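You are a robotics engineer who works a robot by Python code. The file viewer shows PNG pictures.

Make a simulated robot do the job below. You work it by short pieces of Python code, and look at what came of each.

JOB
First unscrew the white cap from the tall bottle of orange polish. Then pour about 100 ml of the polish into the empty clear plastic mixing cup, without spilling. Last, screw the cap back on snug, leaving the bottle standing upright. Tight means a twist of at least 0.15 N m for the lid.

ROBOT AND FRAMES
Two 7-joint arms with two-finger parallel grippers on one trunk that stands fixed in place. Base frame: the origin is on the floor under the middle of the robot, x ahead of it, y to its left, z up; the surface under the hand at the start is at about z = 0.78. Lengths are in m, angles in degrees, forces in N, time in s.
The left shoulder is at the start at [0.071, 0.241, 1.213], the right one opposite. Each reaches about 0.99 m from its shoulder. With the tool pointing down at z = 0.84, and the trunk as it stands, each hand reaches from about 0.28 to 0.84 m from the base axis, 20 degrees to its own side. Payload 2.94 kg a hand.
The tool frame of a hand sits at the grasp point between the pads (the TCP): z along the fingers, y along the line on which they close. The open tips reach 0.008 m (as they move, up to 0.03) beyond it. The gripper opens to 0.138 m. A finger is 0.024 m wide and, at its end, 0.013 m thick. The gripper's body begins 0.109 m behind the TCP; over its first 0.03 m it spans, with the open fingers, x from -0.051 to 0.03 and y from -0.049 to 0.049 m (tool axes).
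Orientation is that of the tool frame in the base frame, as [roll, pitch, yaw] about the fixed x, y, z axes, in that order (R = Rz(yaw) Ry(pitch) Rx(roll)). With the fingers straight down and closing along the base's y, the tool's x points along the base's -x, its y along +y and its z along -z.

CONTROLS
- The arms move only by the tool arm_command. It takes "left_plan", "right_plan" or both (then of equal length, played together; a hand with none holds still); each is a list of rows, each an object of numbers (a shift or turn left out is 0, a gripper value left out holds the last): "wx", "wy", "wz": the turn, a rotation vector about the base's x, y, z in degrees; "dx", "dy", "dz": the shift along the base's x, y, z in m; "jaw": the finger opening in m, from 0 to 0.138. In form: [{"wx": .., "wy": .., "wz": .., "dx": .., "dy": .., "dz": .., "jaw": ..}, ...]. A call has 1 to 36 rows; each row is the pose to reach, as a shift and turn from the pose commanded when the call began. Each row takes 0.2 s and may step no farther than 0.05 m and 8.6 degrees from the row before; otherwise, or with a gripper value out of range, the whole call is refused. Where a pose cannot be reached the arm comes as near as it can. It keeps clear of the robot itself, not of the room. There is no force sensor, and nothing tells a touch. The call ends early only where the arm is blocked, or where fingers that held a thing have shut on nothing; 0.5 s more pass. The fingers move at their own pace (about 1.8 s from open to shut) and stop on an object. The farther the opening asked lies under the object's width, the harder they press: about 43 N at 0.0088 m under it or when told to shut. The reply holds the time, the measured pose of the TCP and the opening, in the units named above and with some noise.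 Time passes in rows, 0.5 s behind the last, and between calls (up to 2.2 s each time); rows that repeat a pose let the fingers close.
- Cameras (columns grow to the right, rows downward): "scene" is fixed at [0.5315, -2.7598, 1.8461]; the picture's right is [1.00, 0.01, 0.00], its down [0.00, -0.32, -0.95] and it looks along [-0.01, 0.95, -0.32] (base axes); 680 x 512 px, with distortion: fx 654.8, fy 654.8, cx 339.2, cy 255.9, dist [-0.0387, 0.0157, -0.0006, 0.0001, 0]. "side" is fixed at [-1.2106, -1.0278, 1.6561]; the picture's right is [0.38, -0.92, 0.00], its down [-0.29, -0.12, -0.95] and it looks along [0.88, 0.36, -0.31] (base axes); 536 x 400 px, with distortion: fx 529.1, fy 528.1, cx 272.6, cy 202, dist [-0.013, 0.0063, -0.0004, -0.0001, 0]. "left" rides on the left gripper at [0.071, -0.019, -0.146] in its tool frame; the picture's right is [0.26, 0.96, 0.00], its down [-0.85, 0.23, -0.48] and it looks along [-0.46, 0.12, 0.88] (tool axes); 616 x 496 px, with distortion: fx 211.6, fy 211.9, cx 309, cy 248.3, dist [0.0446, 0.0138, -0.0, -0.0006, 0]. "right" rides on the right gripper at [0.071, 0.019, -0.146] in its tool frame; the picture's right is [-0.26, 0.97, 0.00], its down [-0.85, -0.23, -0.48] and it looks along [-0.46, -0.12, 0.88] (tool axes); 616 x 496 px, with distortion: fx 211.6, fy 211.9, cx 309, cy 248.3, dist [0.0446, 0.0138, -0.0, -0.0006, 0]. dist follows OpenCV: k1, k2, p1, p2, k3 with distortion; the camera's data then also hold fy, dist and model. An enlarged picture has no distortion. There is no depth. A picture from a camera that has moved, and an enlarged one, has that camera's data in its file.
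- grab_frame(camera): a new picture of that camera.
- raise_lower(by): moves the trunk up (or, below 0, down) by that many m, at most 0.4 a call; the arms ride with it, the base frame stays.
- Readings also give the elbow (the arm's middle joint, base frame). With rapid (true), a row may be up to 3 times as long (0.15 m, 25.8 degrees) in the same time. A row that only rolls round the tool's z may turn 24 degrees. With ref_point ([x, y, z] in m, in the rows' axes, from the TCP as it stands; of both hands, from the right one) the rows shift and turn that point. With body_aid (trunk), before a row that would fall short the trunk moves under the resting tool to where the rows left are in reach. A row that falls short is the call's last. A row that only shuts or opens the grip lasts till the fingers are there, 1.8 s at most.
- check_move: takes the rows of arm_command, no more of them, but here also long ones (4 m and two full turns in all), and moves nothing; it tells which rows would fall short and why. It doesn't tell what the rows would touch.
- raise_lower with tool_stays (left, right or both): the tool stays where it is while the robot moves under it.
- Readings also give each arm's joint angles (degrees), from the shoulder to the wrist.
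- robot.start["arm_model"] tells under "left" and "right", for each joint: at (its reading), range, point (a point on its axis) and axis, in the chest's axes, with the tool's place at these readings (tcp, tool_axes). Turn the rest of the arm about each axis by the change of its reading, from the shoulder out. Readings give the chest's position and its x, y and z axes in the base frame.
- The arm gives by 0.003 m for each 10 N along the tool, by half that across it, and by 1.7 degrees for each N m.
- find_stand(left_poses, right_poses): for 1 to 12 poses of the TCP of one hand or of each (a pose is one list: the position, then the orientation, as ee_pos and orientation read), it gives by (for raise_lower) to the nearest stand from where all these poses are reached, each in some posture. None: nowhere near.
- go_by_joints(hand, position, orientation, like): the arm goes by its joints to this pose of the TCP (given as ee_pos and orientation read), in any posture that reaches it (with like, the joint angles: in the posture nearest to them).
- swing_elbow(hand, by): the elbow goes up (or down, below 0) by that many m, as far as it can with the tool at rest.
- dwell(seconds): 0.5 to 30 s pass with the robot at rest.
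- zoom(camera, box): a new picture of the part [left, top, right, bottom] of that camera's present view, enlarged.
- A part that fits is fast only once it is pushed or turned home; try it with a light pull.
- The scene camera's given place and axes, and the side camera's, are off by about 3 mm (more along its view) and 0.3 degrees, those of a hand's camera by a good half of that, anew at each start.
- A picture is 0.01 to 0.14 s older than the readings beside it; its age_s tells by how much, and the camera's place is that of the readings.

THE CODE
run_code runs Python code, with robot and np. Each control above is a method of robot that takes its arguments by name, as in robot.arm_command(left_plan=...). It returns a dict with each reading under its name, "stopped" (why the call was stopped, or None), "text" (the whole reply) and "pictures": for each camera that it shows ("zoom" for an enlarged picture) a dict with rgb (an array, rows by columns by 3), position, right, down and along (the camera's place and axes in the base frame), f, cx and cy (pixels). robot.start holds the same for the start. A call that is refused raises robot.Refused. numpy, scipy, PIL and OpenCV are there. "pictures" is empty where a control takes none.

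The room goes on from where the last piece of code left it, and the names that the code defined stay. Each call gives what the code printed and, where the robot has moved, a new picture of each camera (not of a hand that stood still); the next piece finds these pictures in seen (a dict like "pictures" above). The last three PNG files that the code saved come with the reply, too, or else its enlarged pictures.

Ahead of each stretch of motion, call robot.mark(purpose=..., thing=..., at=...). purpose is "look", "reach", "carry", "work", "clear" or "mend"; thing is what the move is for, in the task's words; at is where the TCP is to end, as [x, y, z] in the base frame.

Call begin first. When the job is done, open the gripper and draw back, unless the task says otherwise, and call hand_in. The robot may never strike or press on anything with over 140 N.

Request:
begin()

```text
The code runs in /workdir/runs/start0.
time_s: 0.0
left_ee_pos: [0.5875, -0.0734, 1.1866]
left_orientation: [179.9, 0.0, 180.0]
left_gripper_width: 0.1378
left_joint angles: [104.2, 22.2, -49.8, 77.1, 95.7, -115.2, 79.9]
left_elbow: [0.4355, 0.2154, 1.297]
right_ee_pos: [0.4253, -0.4885, 1.1249]
right_orientation: [-180.0, 0.0, -180.0]
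right_gripper_width: 0.138
right_joint angles: [34.1, 111.6, -11.3, 118.8, 117.5, -95.3, 32.6]
right_elbow: [0.0818, -0.596, 1.3369]
trunk travel left (down, up): [-0.361, 0.373]
chest position: [0.029, -0.0008, 1.1908]
chest axes: [[0.9969, 0.0, -0.0784], [0.0, 1.0, 0.0004], [0.0784, -0.0004, 0.9969]]
at 0 s; pictures: scene, right, left, side
```

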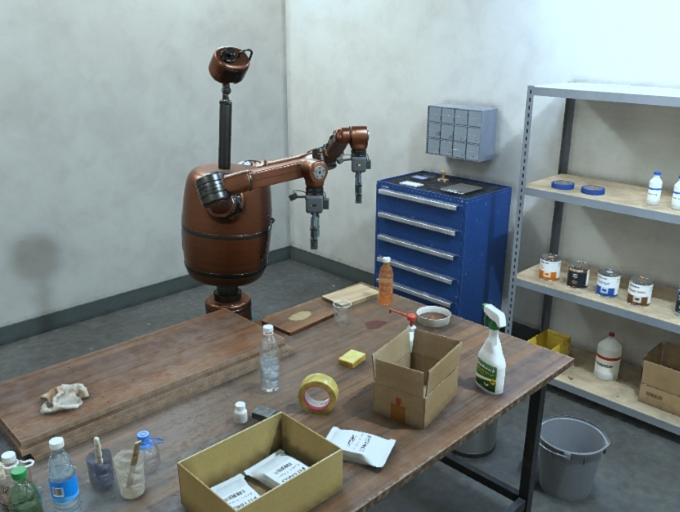

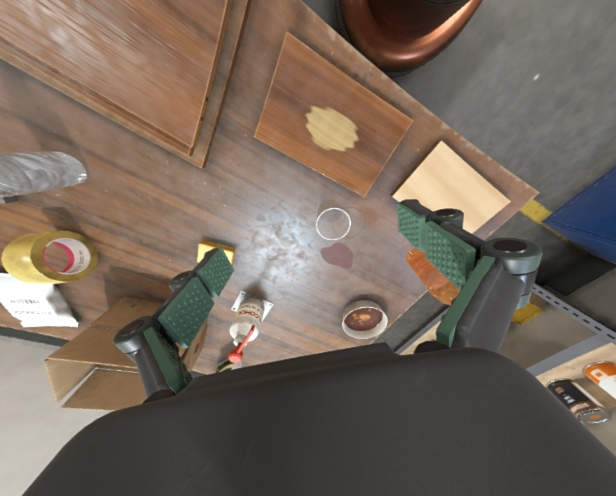

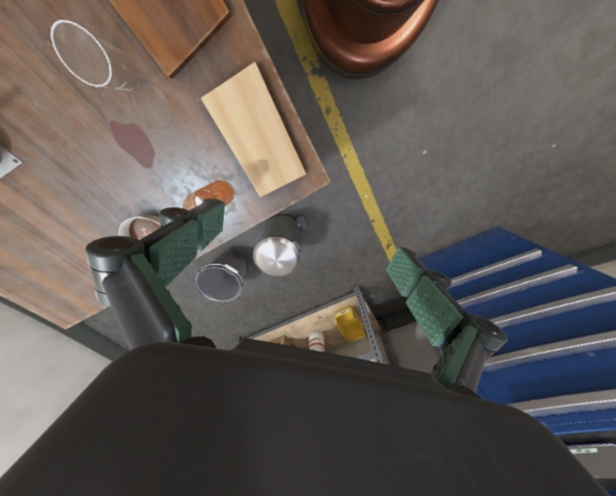

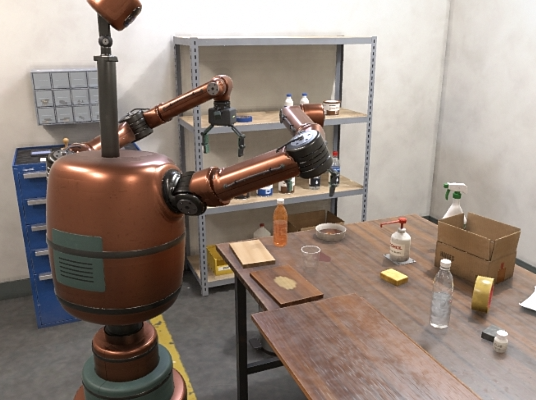

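```python
import json, pprint
from PIL import Image
print(robot.start.keys())
print(robot.start['text'])
pprint.pprint(robot.start['arm_model'])
for k,v in robot.start['pictures'].items():
    print(k,{a:b for a,b in v.items() if a!='rgb'})
z1=robot.zoom(camera='scene',box=[320,240,430,340])
z2=robot.zoom(camera='side',box=[255,185,345,275])
print(z1['text'])
for z in (z1,z2):
    print({a:(b if a!='rgb' else b.shape) for a,b in z['pictures']['zoom'].items()})
```

```text
dict_keys(['stopped', 'text', 'time_s', 'left_ee_pos', 'left_orientation', 'left_gripper_width', 'left_joint angles', 'left_elbow', 'right_ee_pos', 'right_orientation', 'right_gripper_width', 'right_joint angles', 'right_elbow', 'trunk travel left (down, up)', 'chest position', 'chest axes', 'pictures', 'arm_model'])
time_s: 0.0
left_ee_pos: [0.5875, -0.0734, 1.1866]
left_orientation: [179.9, 0.0, 180.0]
left_gripper_width: 0.1378
left_joint angles: [104.2, 22.2, -49.8, 77.1, 95.7, -115.2, 79.9]
left_elbow: [0.4355, 0.2154, 1.297]
right_ee_pos: [0.4253, -0.4885, 1.1249]
right_orientation: [-180.0, 0.0, -180.0]
right_gripper_width: 0.138
right_joint angles: [34.1, 111.6, -11.3, 118.8, 117.5, -95.3, 32.6]
right_elbow: [0.0818, -0.596, 1.3369]
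trunk travel left (down, up): [-0.361, 0.373]
chest position: [0.029, -0.0008, 1.1908]
chest axes: [[0.9969, 0.0, -0.0784], [0.0, 1.0, 0.0004], [0.0784, -0.0004, 0.9969]]
{'left': {'at': [104.15, 22.2, -49.79, 77.08, 95.66, -115.17, 79.89],
          'axis': [[0.0001, -0.9555, -0.2951],
                   [-0.2448, -0.2862, 0.9264],
                   [-0.9659, -0.0116, -0.2588],
                   [0.2417, -0.4001, -0.884],
                   [-0.125, 0.8906, -0.4372],
                   [-0.9814, -0.1757, -0.0772],
                   [-0.0786, 0.0009, 0.9969]],
          'point': [[0.0196, 0.1754, 0.0001],
                    [0.0408, 0.2413, 0.026],
                    [0.1493, 0.2426, 0.0551],
                    [0.3995, 0.2166, 0.1352],
                    [0.4438, 0.125, 0.1888],
                    [0.5374, -0.0728, 0.2966],
                    [0.5418, -0.0728, 0.2418]],
          'range': [[-66.0, 170.0],
                    [-23.0, 147.0],
                    [-147.0, 147.0],
                    [2.0, 144.0],
                    [-164.0, 164.0],
                    [-115.0, 115.0],
                    [-172.0, 172.0]],
          'slides': [False, False, False, False, False, False, False],
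          'tcp': [0.5576, -0.073, 0.0404],
          'tool_axes': [[-0.9969, -0.0002, -0.0786],
                        [-0.0002, 1.0, -0.0009],
                        [0.0786, -0.0009, -0.9969]]},
 'right': {'at': [34.11, 111.63, -11.28, 118.76, 117.48, -95.35, 32.62],
           'axis': [[-0.0001, -0.9552, 0.2959],
                    [-0.8278, -0.1659, -0.536],
                    [-0.0436, -0.9334, 0.3562],
                    [-0.3866, 0.3445, 0.8555],
                    [0.8286, 0.5371, 0.1581],
                    [0.5377, -0.8421, 0.0428],
                    [0.0782, -0.0007, -0.9969]],
           'point': [[0.0196, -0.1745, 0.0002],
                     [0.0319, -0.2473, 0.0038],
                     [0.027, -0.3521, 0.0438],
                     [0.0447, -0.5936, 0.1491],
                     [0.1492, -0.5586, 0.1822],
                     [0.3791, -0.4875, 0.2222],
                     [0.3834, -0.4875, 0.1673]],
           'range': [[-66.0, 170.0],
                     [-23.0, 147.0],
                     [-147.0, 147.0],
                     [2.0, 144.0],
                     [-164.0, 164.0],
                     [-115.0, 115.0],
                     [-172.0, 172.0]],
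           'slides': [False, False, False, False, False, False, False],
           'tcp': [0.3993, -0.4877, -0.034],
           'tool_axes': [[-0.9969, -0.0004, -0.0782],
                         [-0.0004, 1.0, -0.0007],
                         [0.0782, -0.0007, -0.9969]]}}
scene {'position': array([ 0.5315, -2.7598,  1.8461]), 'right': array([0.9999, 0.013 , 0.    ]), 'down': array([ 0.0042, -0.3231, -0.9464]), 'along': array([-0.0123,  0.9463, -0.3231]), 'f': 654.8, 'cx': 339.2, 'cy': 255.9, 'fy': 654.8, 'dist': array([-0.0387,  0.0157, -0.0006,  0.0001,  0.    ]), 'model': 'radial', 'age_s': 0.081}
right {'position': array([ 0.3531, -0.4687,  1.2694]), 'right': array([ 2.614e-01,  9.653e-01, -3.000e-04]), 'down': array([ 0.8486, -0.2296,  0.4766]), 'along': array([ 0.4599, -0.1248, -0.8791]), 'f': 211.6, 'cx': 309.0, 'cy': 248.3, 'fy': 211.9, 'dist': array([ 0.0446,  0.0138, -0.    , -0.0006,  0.    ]), 'model': 'radial', 'age_s': 0.019}
left {'position': array([ 0.5164, -0.0924,  1.332 ]), 'right': array([-2.616e-01,  9.652e-01,  1.000e-04]), 'down': array([0.8495, 0.2302, 0.4748]), 'along': array([ 0.4583,  0.1243, -0.8801]), 'f': 211.6, 'cx': 309.0, 'cy': 248.3, 'fy': 211.9, 'dist': array([ 0.0446,  0.0138, -0.    , -0.0006,  0.    ]), 'model': 'radial', 'age_s': 0.044}
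side {'position': array([-1.2106, -1.0278,  1.6561]), 'right': array([ 0.381 , -0.9246,  0.    ]), 'down': array([-0.291 , -0.1199, -0.9492]), 'along': array([ 0.8776,  0.3616, -0.3148]), 'f': 529.1, 'cx': 272.6, 'cy': 202.0, 'fy': 528.1, 'dist': array([-0.013 ,  0.0063, -0.0004, -0.0001,  0.    ]), 'model': 'radial', 'age_s': 0.041}
5.13 times; it has an f, cx and cy of its own
{'position': array([ 0.5315, -2.7598,  1.8461]), 'right': array([0.9999, 0.013 , 0.    ]), 'down': array([ 0.0042, -0.3231, -0.9464]), 'along': array([-0.0123,  0.9463, -0.3231]), 'f': 3356.7, 'cx': 156.2, 'cy': 81.4, 'age_s': 0.081, 'rgb': (513, 680, 3)}
{'position': array([-1.2106, -1.0278,  1.6561]), 'right': array([ 0.381 , -0.9246,  0.    ]), 'down': array([-0.291 , -0.1199, -0.9492]), 'along': array([ 0.8776,  0.3616, -0.3148]), 'f': 2320.3, 'cx': 147.7, 'cy': 74.6, 'age_s': 0.041, 'rgb': (396, 536, 3)}
at 0 s; pictures: 002_zoom.png, 003_zoom.png
```

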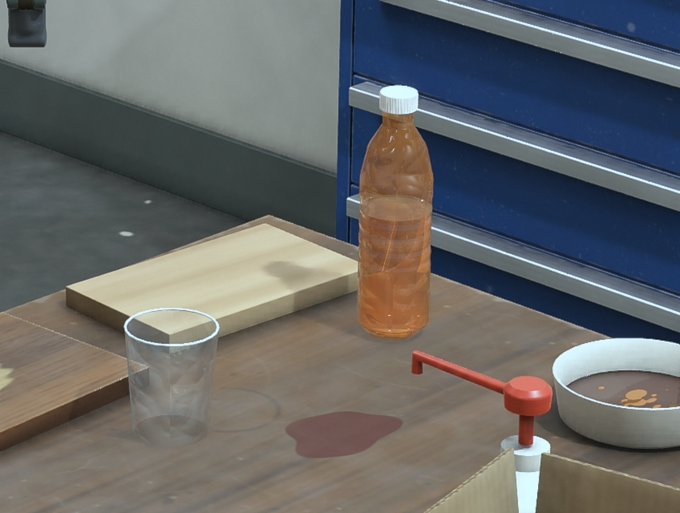

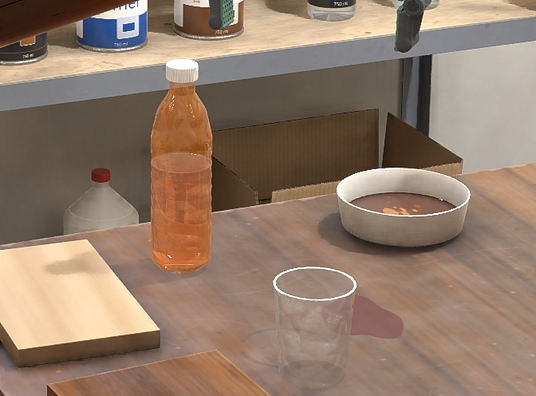

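```python
import cv2
from scipy.spatial.transform import Rotation as Rot
from scipy.optimize import least_squares
def ray(c,u,v):
    fx=c['f']; fy=c.get('fy',fx)
    if 'dist' in c and c['dist'] is not None:
        K=np.array([[fx,0,c['cx']],[0,fy,c['cy']],[0,0,1.]])
        x,y=cv2.undistortPoints(np.array([[[u,v]]],float),K,np.array(c['dist'],float))[0,0]
    else:
        x=(u-c['cx'])/fx; y=(v-c['cy'])/fy
    d=x*np.array(c['right'])+y*np.array(c['down'])+np.array(c['along'])
    return np.array(c['position'],float), d/np.linalg.norm(d)
def proj(c,P):
    P=np.atleast_2d(np.array(P,float))-np.array(c['position'])
    Q=np.stack([P@np.array(c['right']),P@np.array(c['down']),P@np.array(c['along'])],1)
    fx=c['f']; fy=c.get('fy',fx)
    K=np.array([[fx,0,c['cx']],[0,fy,c['cy']],[0,0,1.]])
    d=np.array(c['dist'],float) if c.get('dist') is not None else np.zeros(5)
    return cv2.projectPoints(Q,np.zeros(3),np.zeros(3),K,d)[0][:,0,:]
def tri(*rs):
    A=np.zeros((3,3));b=np.zeros(3)
    for o,d in rs:
        M=np.eye(3)-np.outer(d,d);A+=M;b+=M@o
    p=np.linalg.solve(A,b)
    return p,[float(np.linalg.norm(np.cross(p-o,d))) for o,d in rs]
def onz(r,z):
    o,d=r; return o+d*(z-o[2])/d[2]
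def zoom(cam,box):
    return robot.zoom(camera=cam,box=box)['pictures']['zoom']
def save(img,name,s=1):
    im=Image.fromarray(np.ascontiguousarray(img))
    if s!=1: im=im.resize((int(im.width*s),int(im.height*s)),Image.BICUBIC)
    im.save(name)
def crop(c,box,name,s=3):
    l,t,r,b=box
    save(c['rgb'][t:b,l:r],name,s)
Z1=z1['pictures']['zoom'];Z2=z2['pictures']['zoom']
Zb1=zoom('scene',[355,250,420,314]); Zb2=zoom('side',[255,192,310,252])
Zc1=zoom('scene',[320,290,365,335]); Zc2=zoom('side',[290,238,335,280])
for z in (Zb1,Zb2,Zc1,Zc2): print(z['f'],z['cx'],z['cy'],z['rgb'].shape)
save(Zb1['rgb'],'a.png',2);save(Zb2['rgb'],'b.png',2)
```

```text
5245.4 -47.3 47.1 (513, 680, 3)
3478.9 202.7 65.9 (396, 536, 3)
7458.0 302.6 -388.3 (513, 680, 3)
4966.9 -106.8 -338.5 (396, 536, 3)
at 0 s; pictures: a.png, b.png
```

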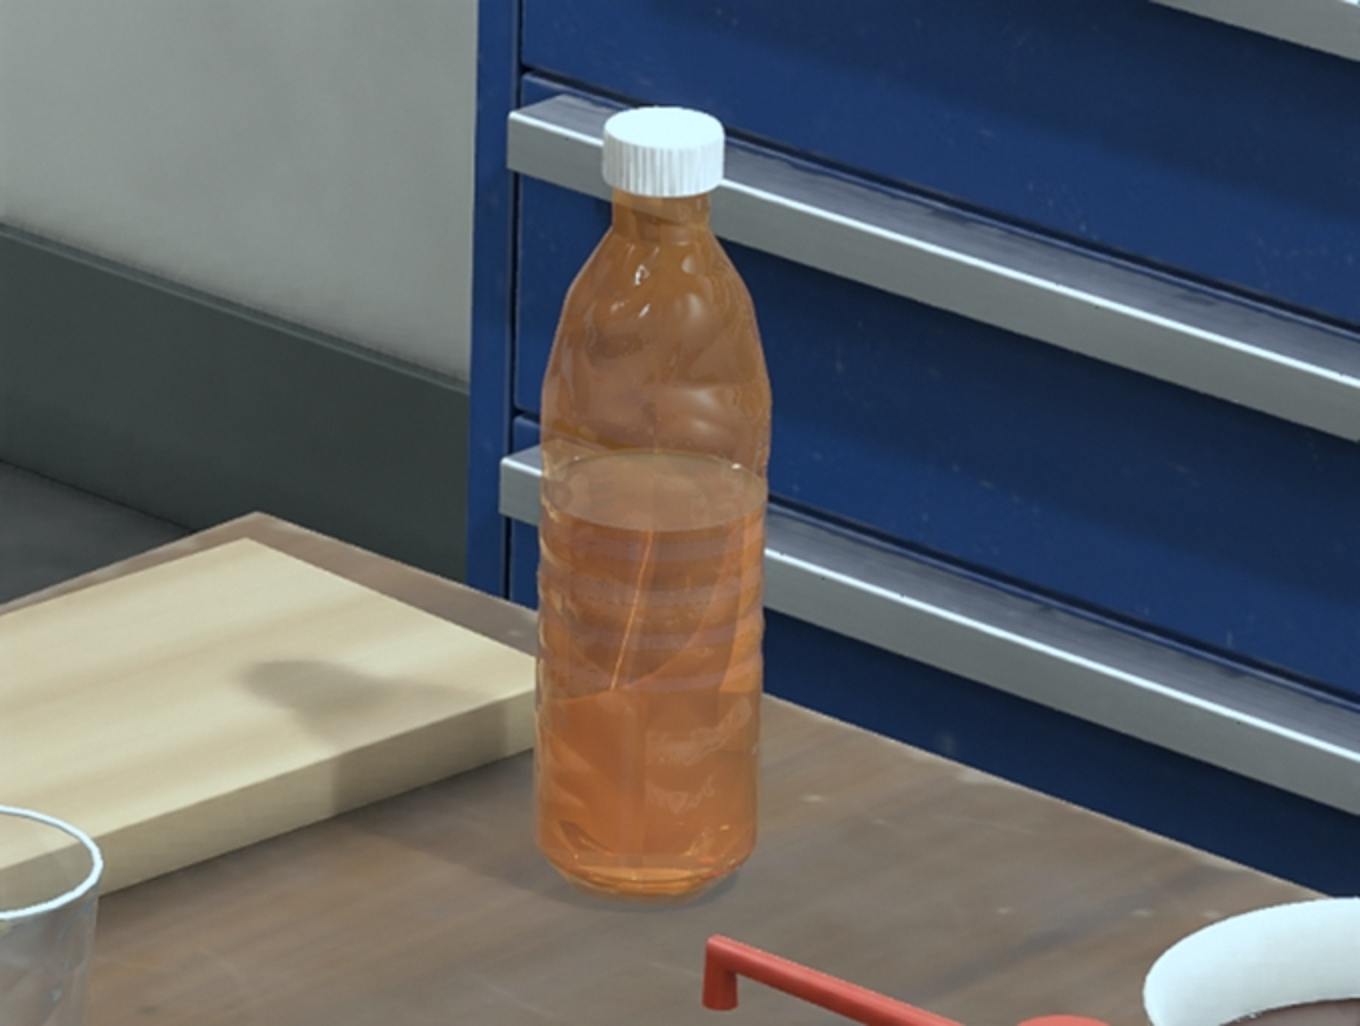

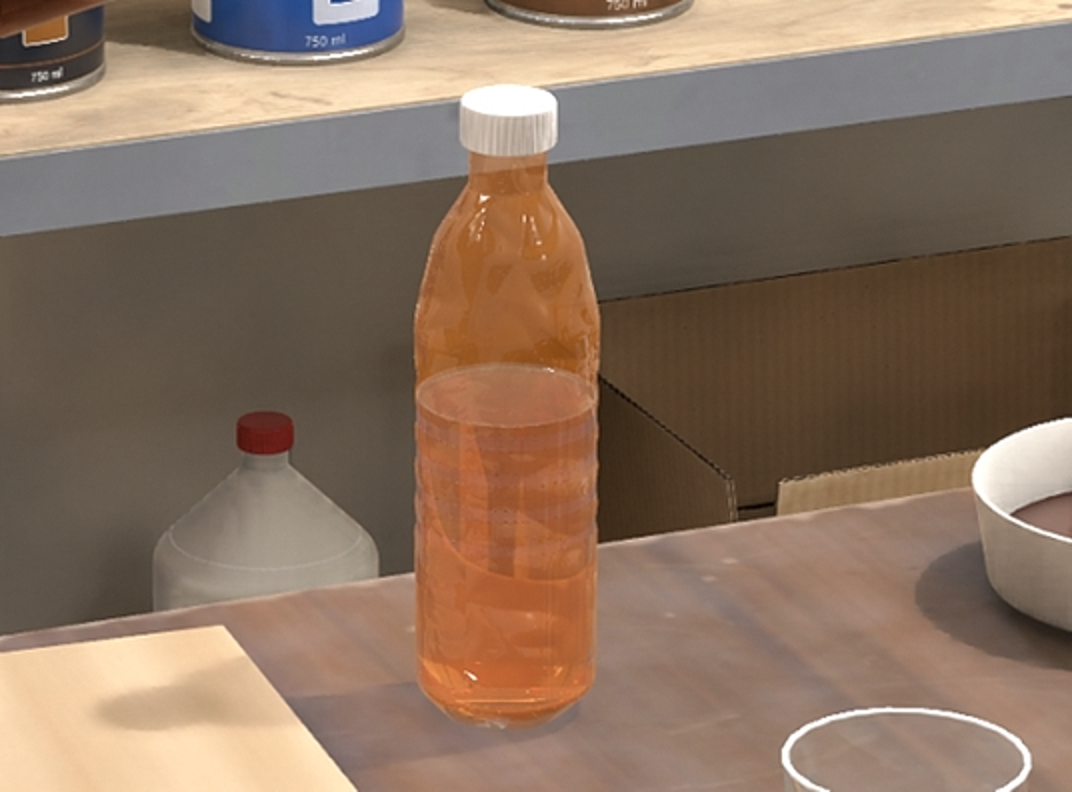

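```python
top,e=tri(ray(Zb1,664/2-.25,127/2-.25),ray(Zb2,509/2-.25,99/2-.25));print('cap top',top,e)
lv,e=tri(ray(Zb1,654/2-.25,491/2-.25),ray(Zb2,507/2-.25,396/2-.25));print('level',lv,e)
for c,w in ((Zb1,[121,228,96]),(Zb2,[97,182,77])):
    d=(top-c['position'])@c['along'];d2=(lv-c['position'])@c['along']
    print(w[0]/2/c['f']*d,w[1]/2/c['f']*d2,w[2]/2/c['f']*d)
save(Zc1['rgb'],'a.png',2);save(Zc2['rgb'],'b.png',2)
Zr=zoom('right',[290,180,480,340])
save(Zr['rgb'],'c.png',2)
```

```text
cap top [ 0.68855076 -0.27952473  0.99078556] [0.0007479001692717674, 0.0007479001692721197]
level [ 0.6882534  -0.27941482  0.89323882] [0.0008800979307295671, 0.0008800979307293621]
0.030236215366839854 0.05766134239736467 0.023989063431542362
0.02992771664926714 0.056950491679810505 0.02375705342261412
at 0 s; pictures: a.png, b.png, c.png
```

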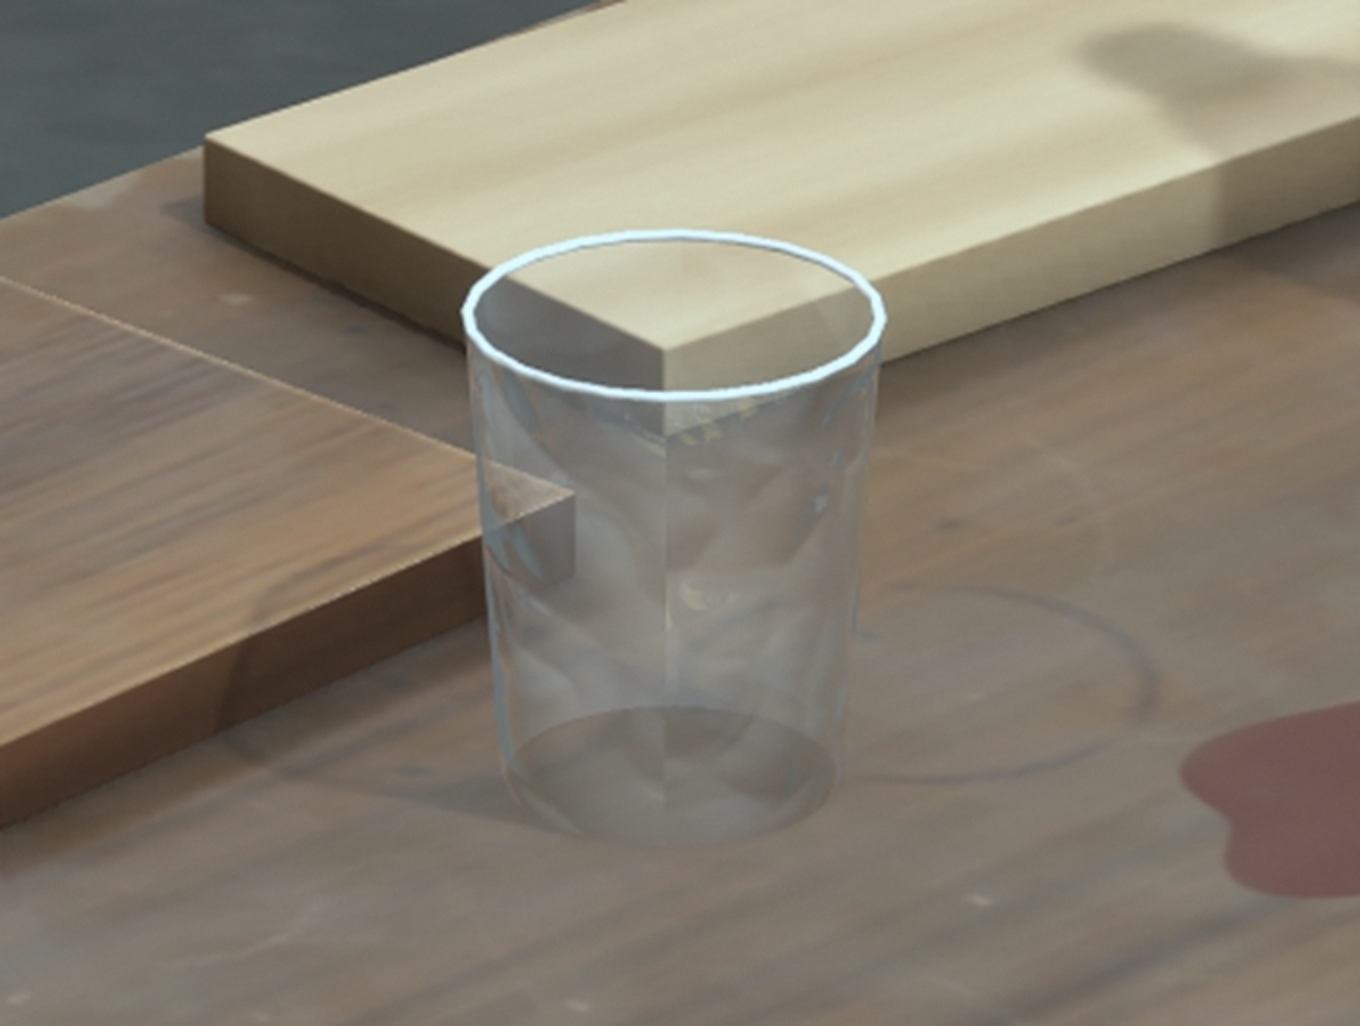

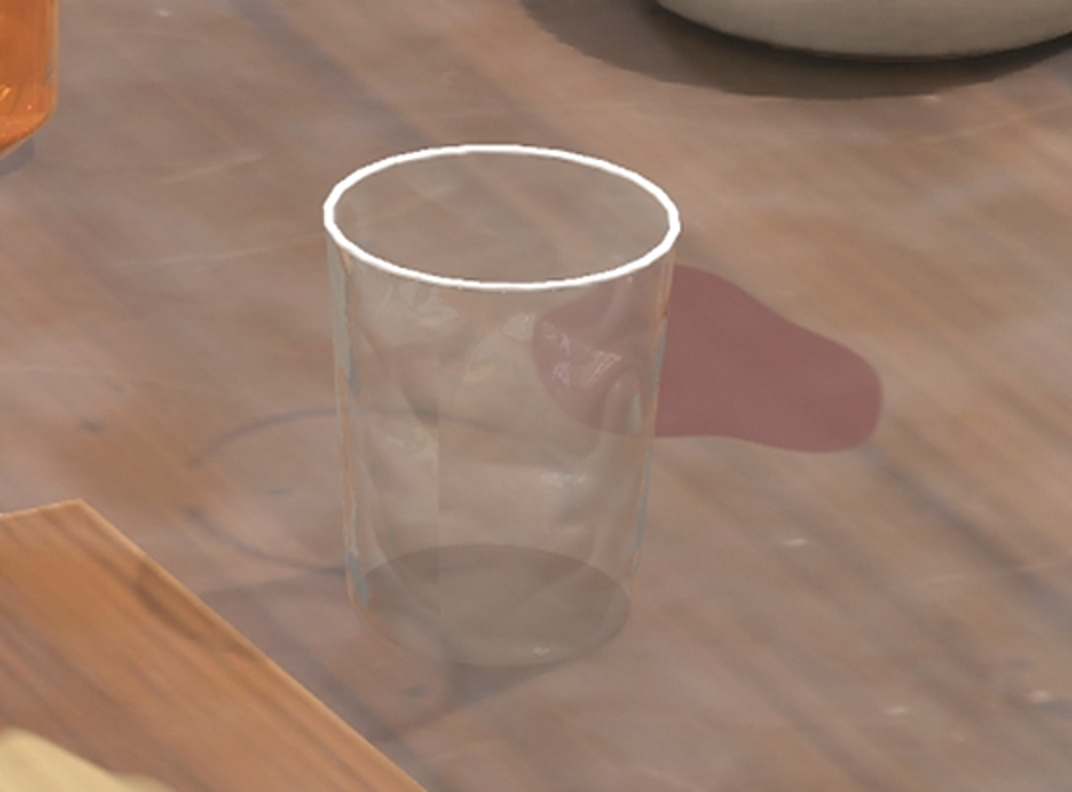

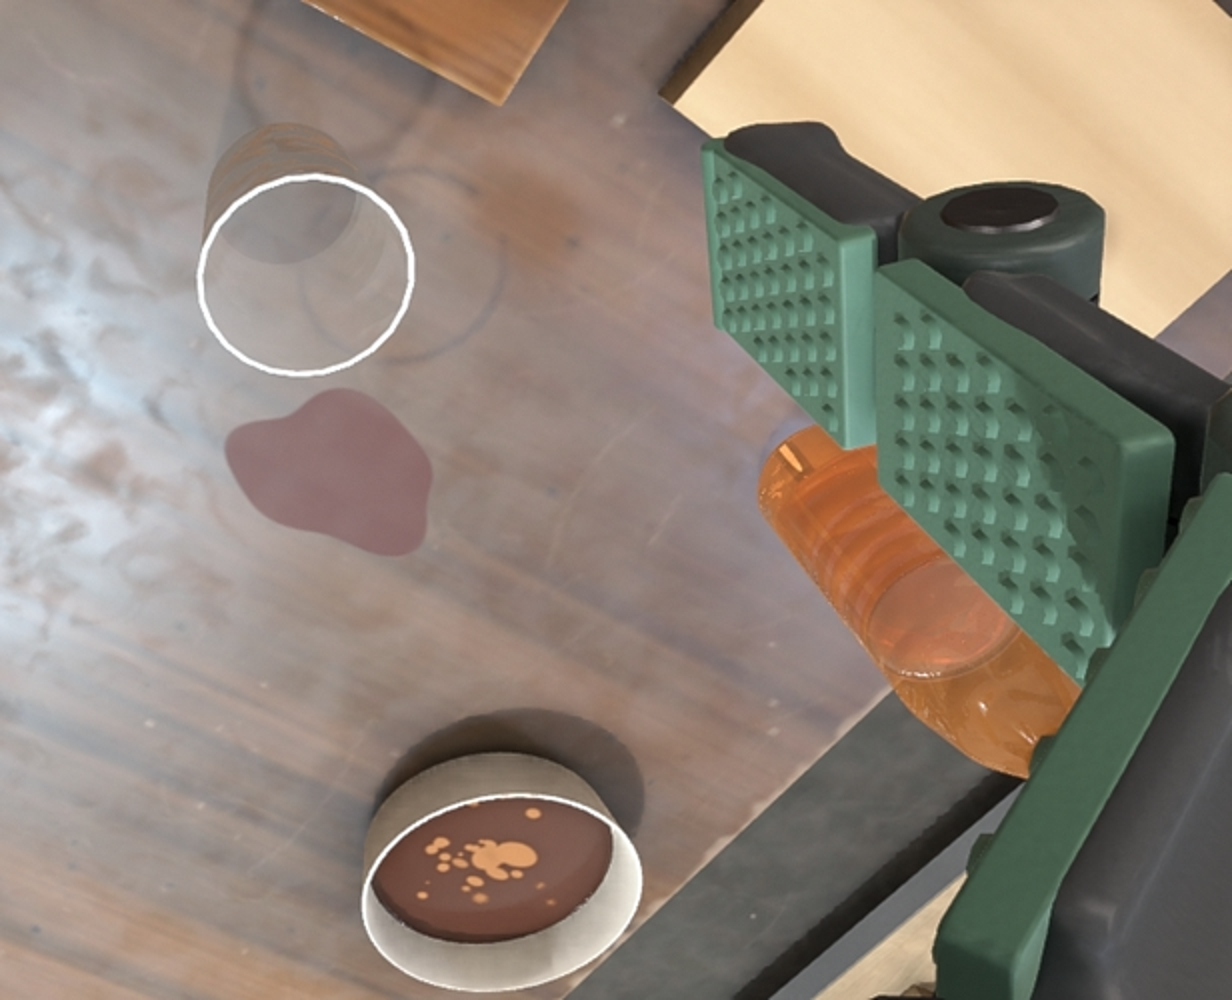

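```python
def h(c,u,v,s=2): return ray(c,(u+.5)/s-.5,(v+.5)/s-.5)
rim,e=tri(h(Zc1,674,315),h(Zc2,502,217),h(Zr,306,275));print('rim',rim,e)
rim,e=tri(h(Zc1,674,315),h(Zc2,502,217));print('rim',rim,e)
cb,e=tri(h(Zc1,671,776),h(Zc2,492,604),h(Zr,283,193));print('cup bottom',cb,e)
for c,w in ((Zc1,[415,328]),(Zc2,[349,277])):
    d=(rim-c['position'])@c['along'];d2=(cb-c['position'])@c['along']
    print(w[0]/2/c['f']*d,w[1]/2/c['f']*d2)
Zl=zoom('left',[30,0,340,250])
save(Zl['rgb'],'a.png',2)
Zr2=zoom('right',[240,20,550,270])
save(Zr2['rgb'],'b.png',2)
Zs=zoom('side',[210,225,340,320])
save(Zs['rgb'],'c.png',2)
```

```text
rim [ 0.51656837 -0.46632014  0.87094659] [0.0034967847249943495, 0.003110630432679249, 0.004499489938323497]
rim [ 0.51292736 -0.47016343  0.87193526] [0.0006187697377043348, 0.0006187697377044844]
cup bottom [ 0.51675006 -0.46643406  0.78674241] [0.004059407845491316, 0.0029578240186555224, 0.004938803327105456]
0.06904603285709192 0.05525317995187597
0.0688972352623687 0.0555624586775724
at 0 s; pictures: a.png, b.png, c.png
```

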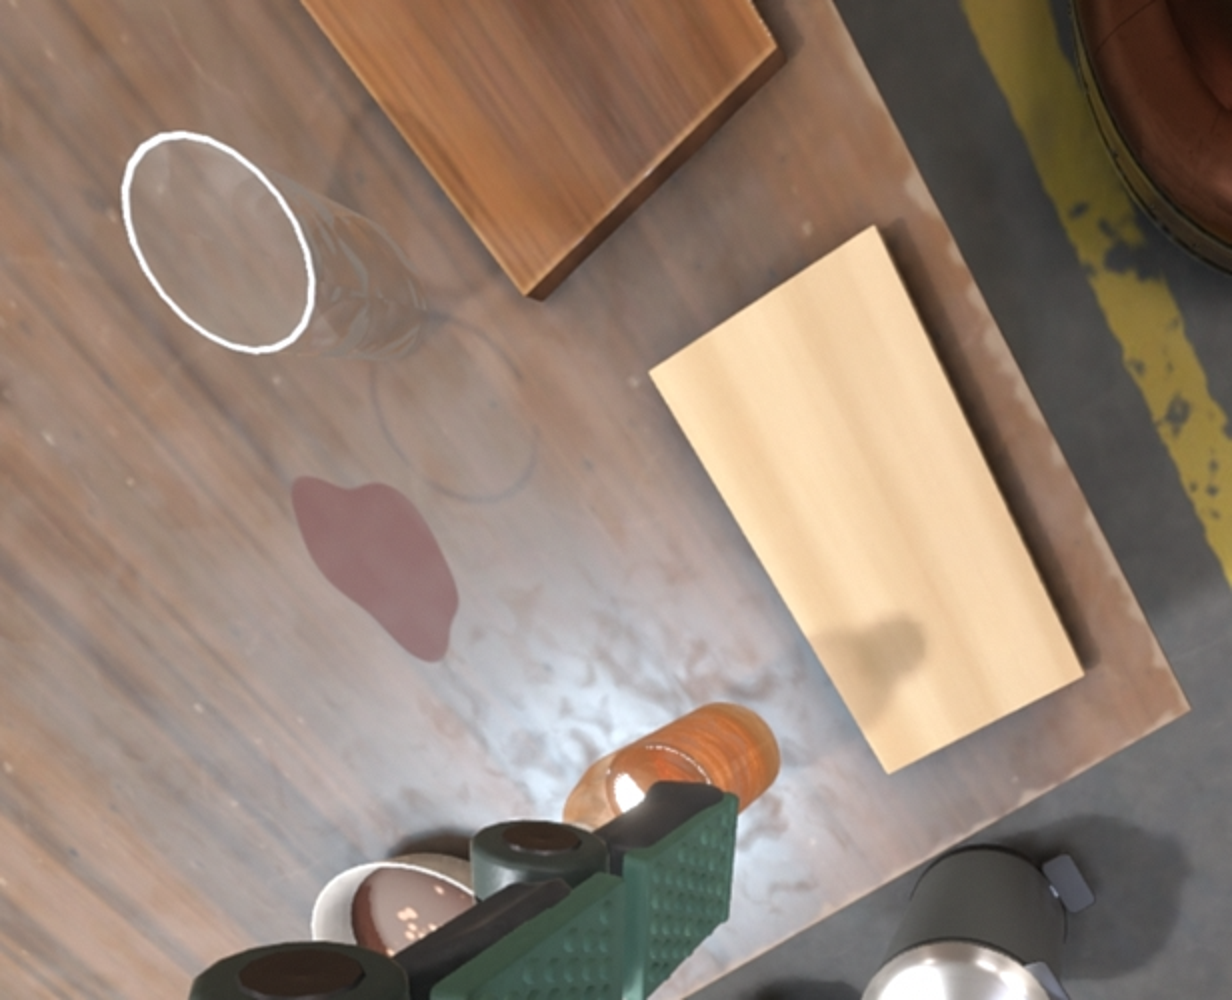

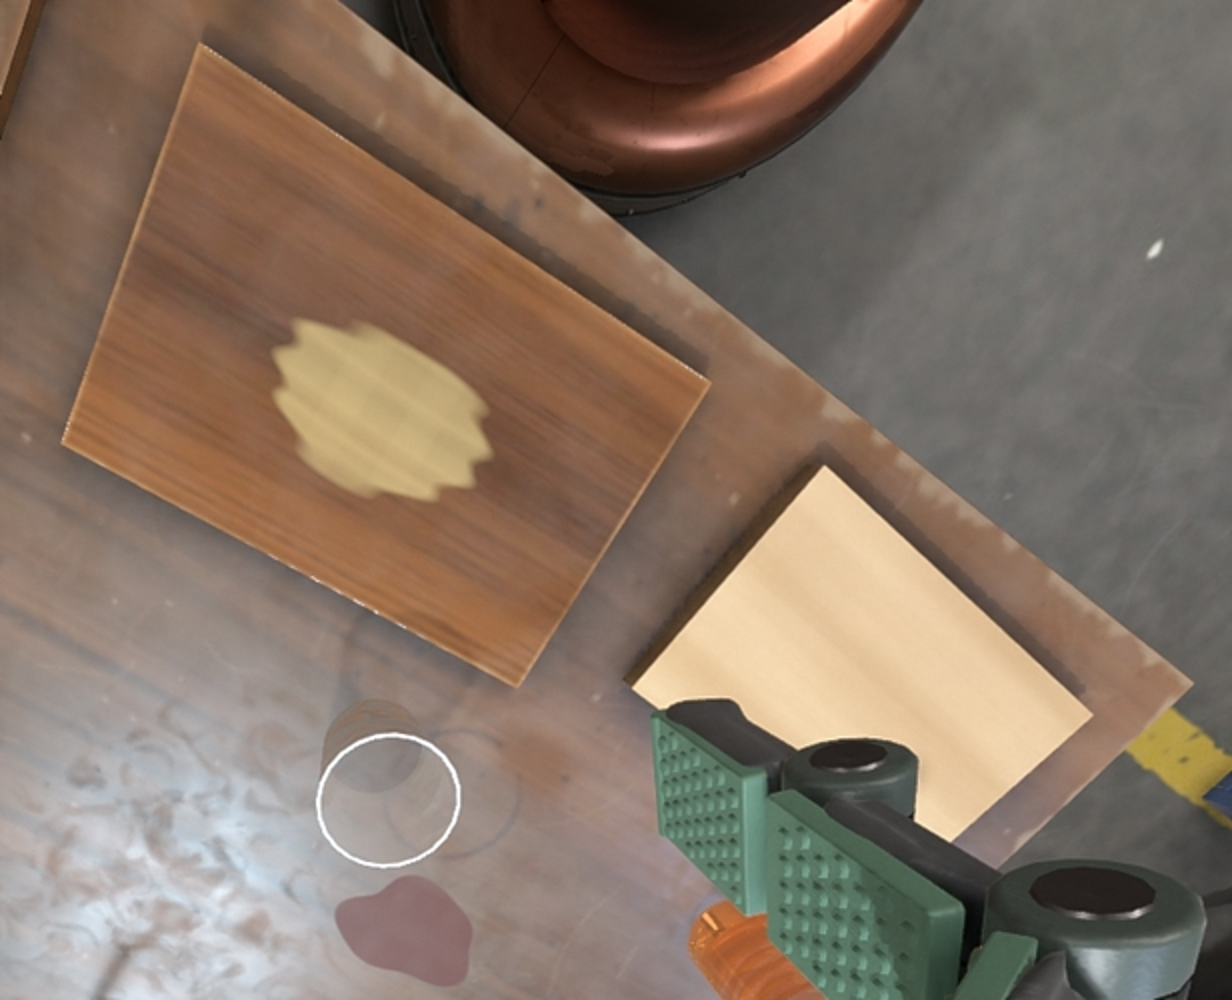

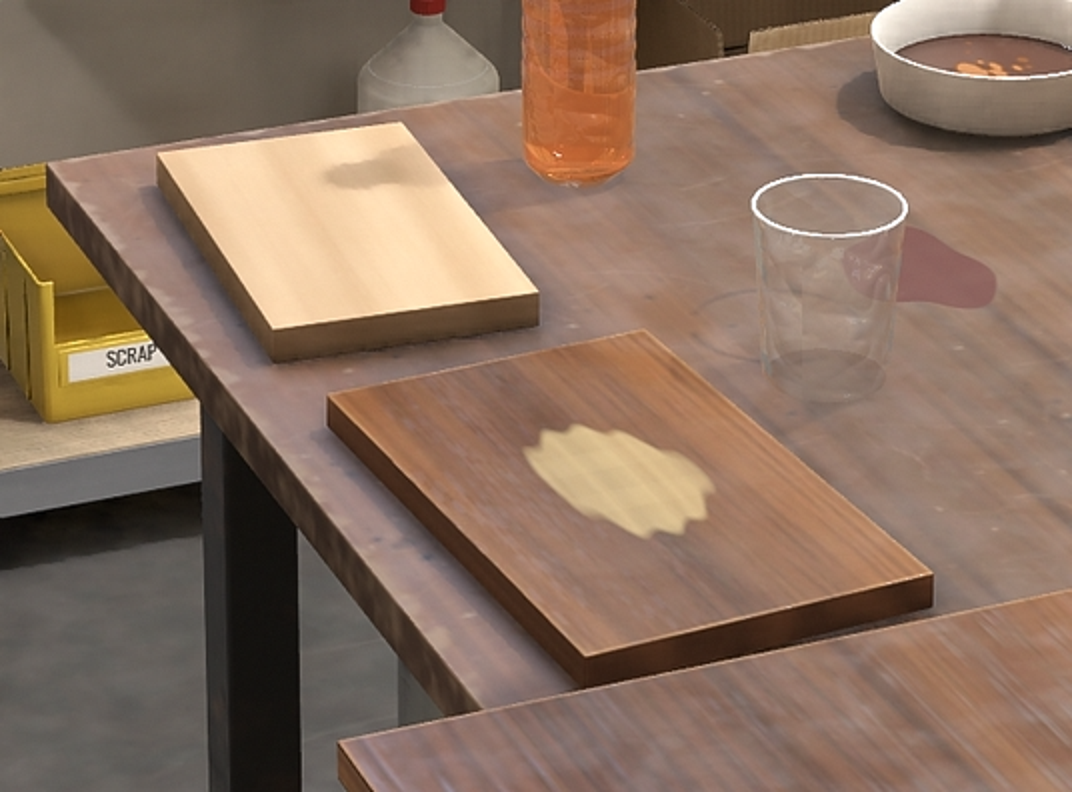

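```python
Zsc=zoom('scene',[255,265,395,350])
save(Zsc['rgb'],'a.png',2)
Zg1=zoom('scene',[280,120,400,260])
save(Zg1['rgb'],'b.png',2)
Zg2=zoom('side',[190,70,350,205])
save(Zg2['rgb'],'c.png',2)
```

```text
at 0 s; pictures: a.png, b.png, c.png
```

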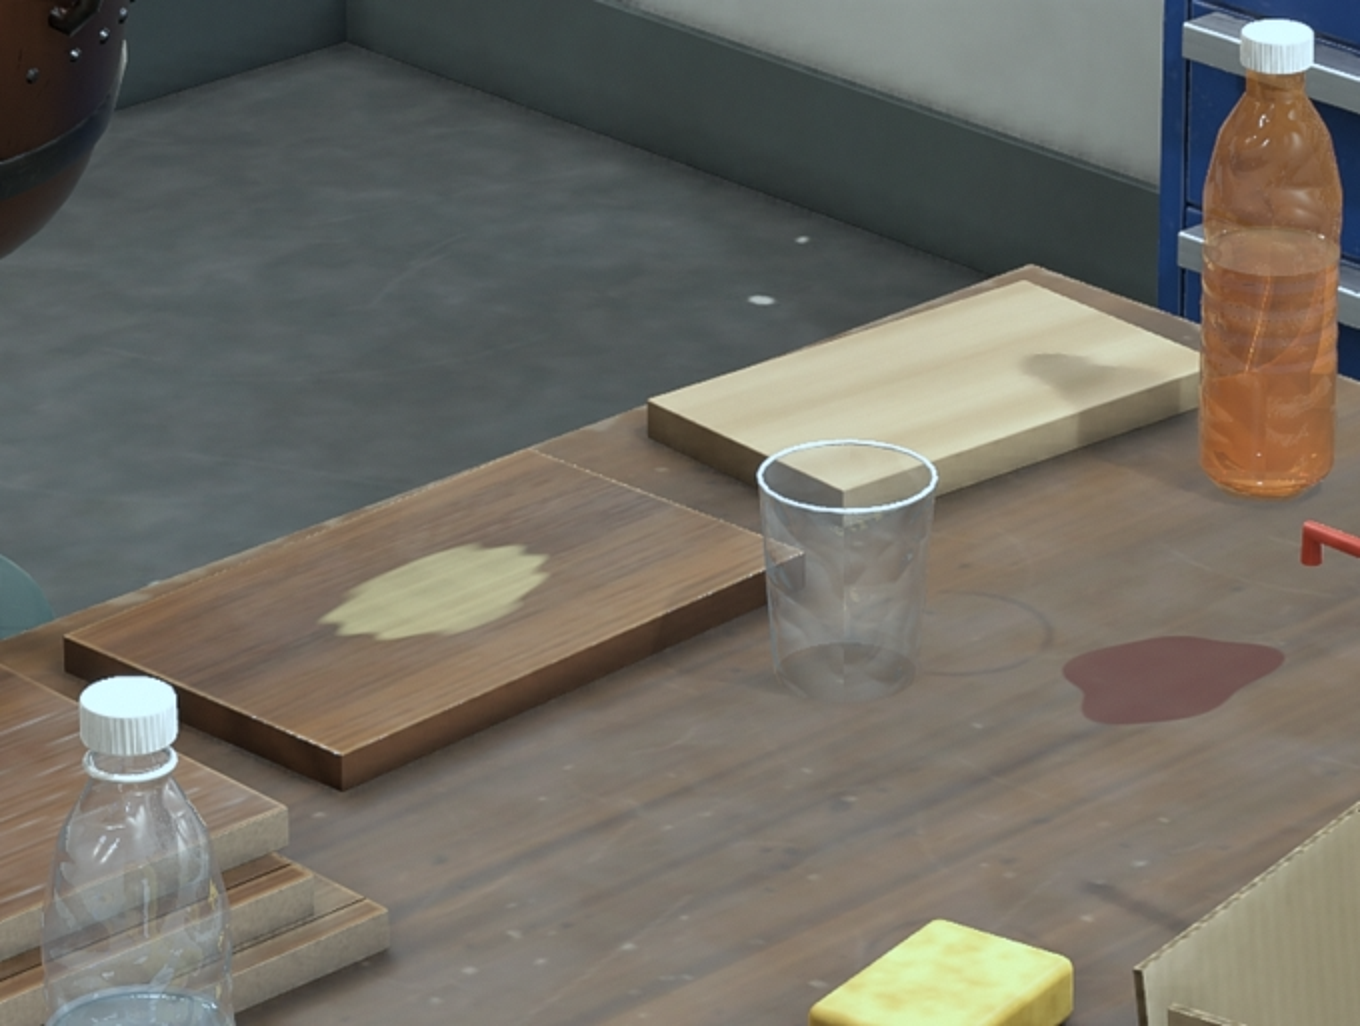

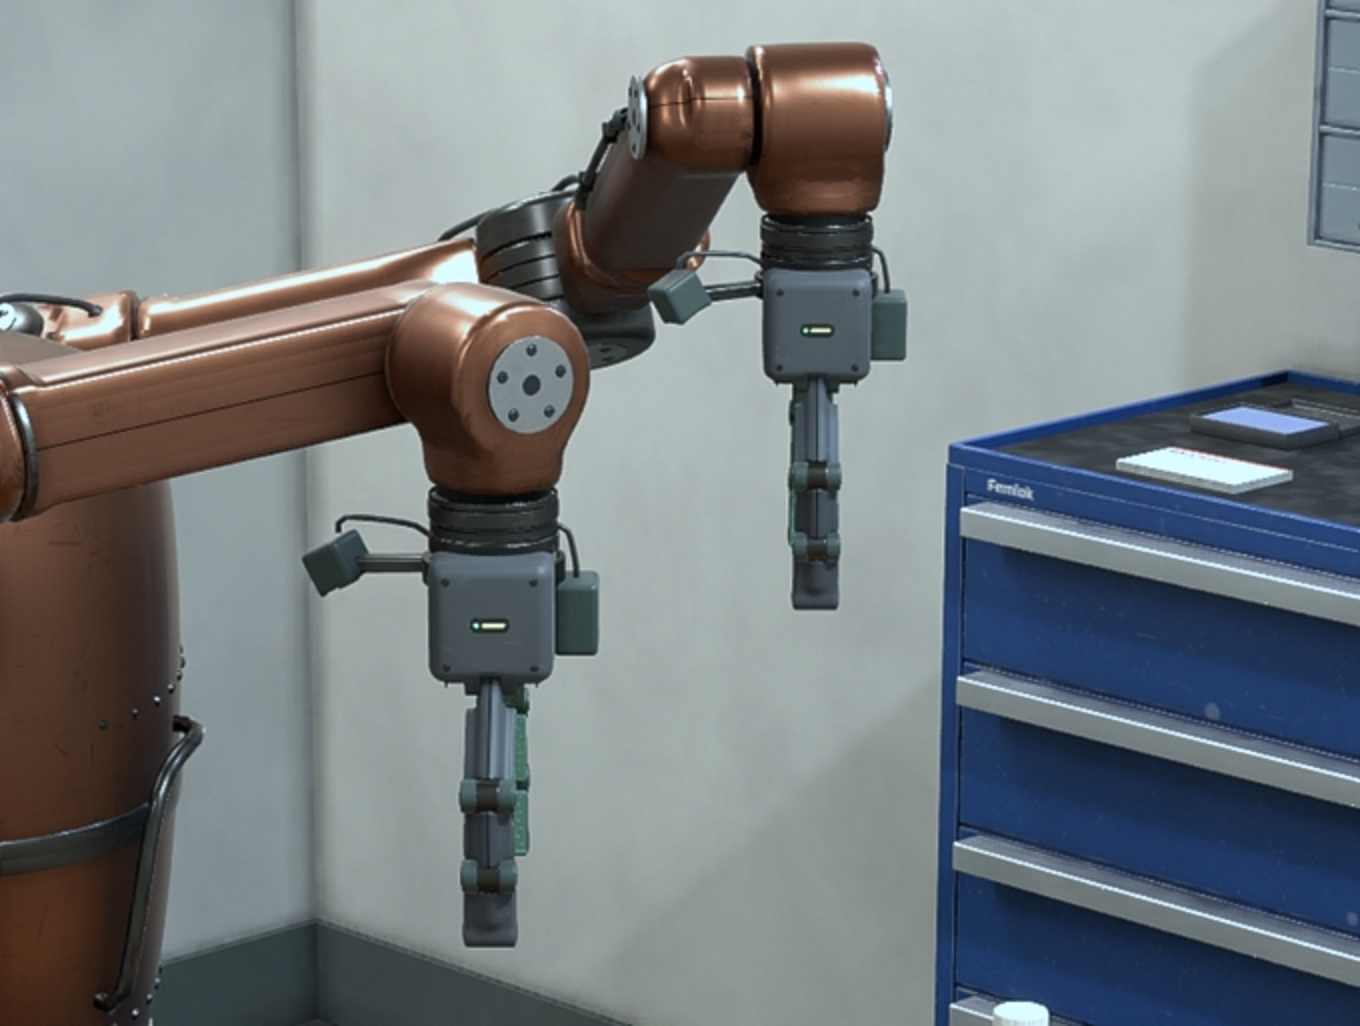

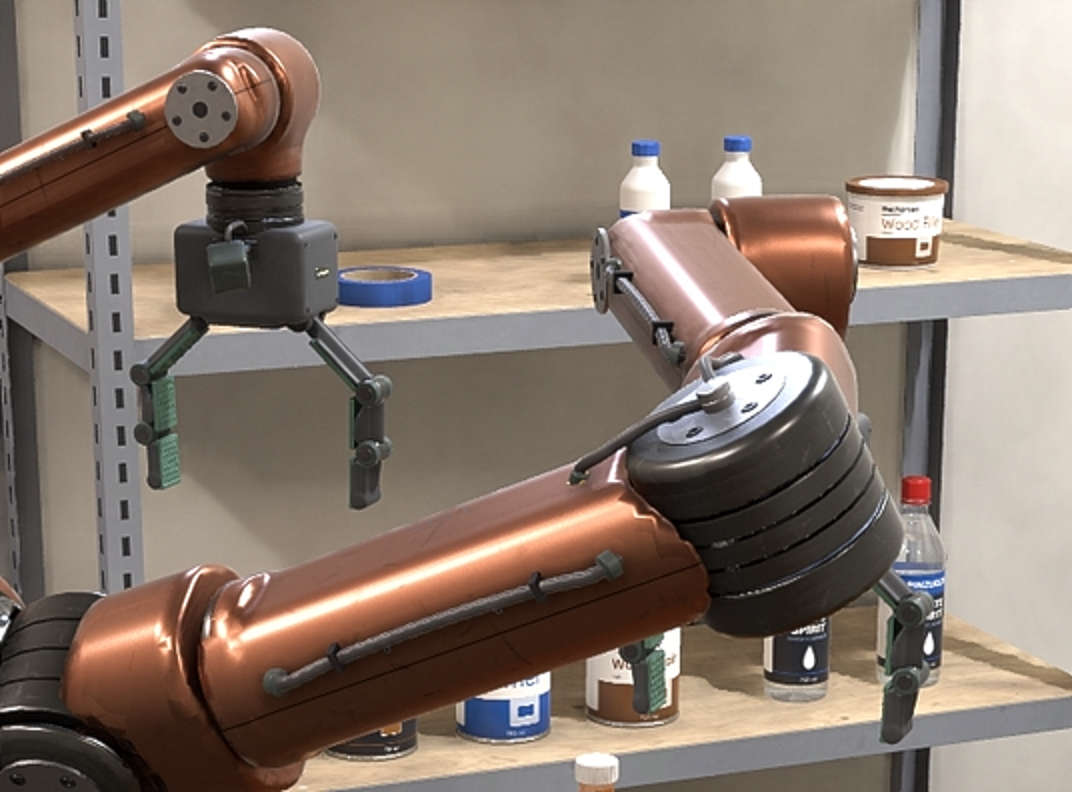

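```python
def Rof(o): return Rot.from_euler('xyz',o,degrees=True).as_matrix()
def px(u,v,s=2): return np.array([(u+.5)/s-.5,(v+.5)/s-.5])
CAMS=['scene','side','left','right']
def corr(c,p):
    # p: rotvec(rad) and shift in camera axes
    M=np.stack([c['right'],c['down'],c['along']],1)
    U,_,Vt=np.linalg.svd(M);M=U@Vt
    M2=M@Rot.from_rotvec(p[:3]).as_matrix()
    d={k:v for k,v in c.items()}
    d['right'],d['down'],d['along']=M2.T
    d['position']=np.array(c['position'])+M@p[3:]
    return d
OBS=[]
def ob(name,cam,c,u,v,s=2,sig=0.8): OBS.append((name,cam,{k:w for k,w in c.items() if k!='rgb'},px(u,v,s),sig))
for n,l,r,sd,sc in [('LBa',(875,226),(824,465),(273,330),(649,400)),('LBb',(649,372),(632,686),(539,292),(844,491)),('LBc',(889,773),None,(401,122),None),('LBd',(1084,674),(1092,714),(157,153),(1024,280)),('TC',(1190,709),(1193,684),(47,163),(1032,264)),('DBa',(777,48),(711,382),(328,394),(531,449)),('DBb',(526,296),(517,687),(645,329),(804,552)),('DBc',None,(62,442),(933,574),(343,756)),('DBd',None,(201,43),(586,657),(65,636)),('rim',(218,243),(389,800),(830,205),(848,476))]:
    if l: ob(n,'left',Zl,*l)
    if r: ob(n,'right',Zr2,*r)
    if sd: ob(n,'side',Zs,*sd)
    if sc: ob(n,'scene',Zsc,*sc)
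ob('cap','scene',Zb1,664,127);ob('cap','side',Zb2,509,99)
ob('lv','scene',Zb1,654,491);ob('lv','side',Zb2,507,396)
ob('cb','scene',Zc1,671,776,sig=1.5);ob('cb','side',Zc2,492,604,sig=1.5);ob('cb','right',Zr,283,193,sig=1.5)
S=robot.start
KNOWN=[]
def kn(P,cam,c,u,v,s=2,sig=(1,2)): KNOWN.append((np.array(P),cam,{k:w for k,w in c.items() if k!='rgb'},px(u,v,s),np.array(sig)))
def tp(r,hand,p): return np.array(r[hand+'_ee_pos'])+Rof(r[hand+'_orientation'])@np.array(p)
kn(tp(S,'left',[0,.0755,.008]),'side',Zg2,164,486,sig=(1.5,2))
kn(tp(S,'left',[0,-.0755,.008]),'side',Zg2,365,504,sig=(1.5,2))
kn(tp(S,'right',[0,-.0755,.008]),'side',Zg2,895,738,sig=(1.5,2))
kn(tp(S,'left',[0,-.0755,.008]),'scene',Zg1,815,607,sig=(1,2))
kn(tp(S,'right',[0,-.0755,.008]),'scene',Zg1,491,943,sig=(1,2))
def BA(extra=None,verbose=True):
    names=sorted(set(o[0] for o in OBS))
    P0=[tri(*[ray(o[2],*o[3]) for o in OBS if o[0]==n])[0] for n in names]
    def res(x,det=False):
        cp={c:x[6*i:6*i+6] for i,c in enumerate(CAMS)}
        P={n:x[24+3*i:27+3*i] for i,n in enumerate(names)}
        r=[]
        for n,cam,c,uv,sig in OBS:
            e=(proj(corr(c,cp[cam]),P[n])[0]-uv); r+=list(e/sig)
            if det and np.abs(e/sig).max()>1.5: print(n,cam,e.round(1))
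        for Q,cam,c,uv,sig in KNOWN:
            e=(proj(corr(c,cp[cam]),Q)[0]-uv); r+=list(e/sig)
            if det: print('known',cam,e.round(1))
        for c in CAMS:
            k=1 if c in('scene','side') else .6
            r+=list(cp[c][:3]/np.radians(.25*k))+list(cp[c][3:]/(np.array([.003,.003,.005])*k))
        for grp in (['LBa','LBb','LBc','LBd'],['DBa','DBb','DBc','DBd']):
            zz=np.array([P[g][2] for g in grp]); r+=list((zz-zz.mean())/.0004)
        r+=list((P['cap']-P['lv'])[:2]/.0003)+list((P['rim']-P['cb'])[:2]/.0003)
        if extra: r+=list(extra(P,cp))
        return np.array(r) if not det else (cp,P)
    s=least_squares(res,np.concatenate([np.zeros(24)]+P0),x_scale=.001)
    cp,P=res(s.x,True)
    C=np.linalg.inv(s.jac.T@s.jac);sd=np.sqrt(np.diag(C))
    if verbose:
        print('cost',s.cost)
        for c in CAMS: print(c,np.degrees(cp[c][:3]).round(2),(cp[c][3:]*1000).round(1))
        for i,n in enumerate(names): print(n,P[n].round(4),(sd[24+3*i:27+3*i]*1000).round(1))
    return cp,P
CP,PT=BA()
```

```text
known side [ 0.2 -0.9]
known side [-0.1  0.2]
known side [ 0.8 -1.5]
known scene [-0.4  0.3]
known scene [0.8 0.3]
cost 8.297306447419167
scene [-0.14  0.24 -0.05] [ 0.4  0.3 -0.2]
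side [-0.09 -0.09 -0.03] [-0.6 -0.5 -0.3]
left [-0.03 -0.02 -0.18] [-2.   1.3  0.5]
right [ 0.01  0.08 -0.03] [ 0.6  0.5 -0.6]
DBa [ 0.3889 -0.2735  0.7937] [0.9 1.2 1.3]
DBb [ 0.5068 -0.3802  0.7937] [1.  1.1 1.3]
DBc [ 0.3332 -0.5735  0.7938] [1.  1.2 1.3]
DBd [ 0.2149 -0.4666  0.7938] [1.  1.2 1.3]
LBa [ 0.4376 -0.2232  0.7955] [0.9 1.2 1.3]
LBb [ 0.5222 -0.3212  0.7956] [1.  1.1 1.3]
LBc [ 0.6874 -0.1768  0.7957] [1.4 1.3 1.4]
LBd [ 0.6026 -0.0796  0.7957] [1.1 1.4 1.3]
TC [ 0.608  -0.0134  0.7778] [1.1 1.5 1.5]
cap [ 0.7011 -0.2702  0.9818] [0.9 1.2 1.2]
cb [ 0.5239 -0.4628  0.7782] [0.9 1.1 1.3]
lv [ 0.7011 -0.2702  0.8836] [0.9 1.2 1.2]
rim [ 0.5239 -0.4629  0.8632] [0.9 1.1 1.2]
at 0 s; pictures: none, as the robot has not moved
```

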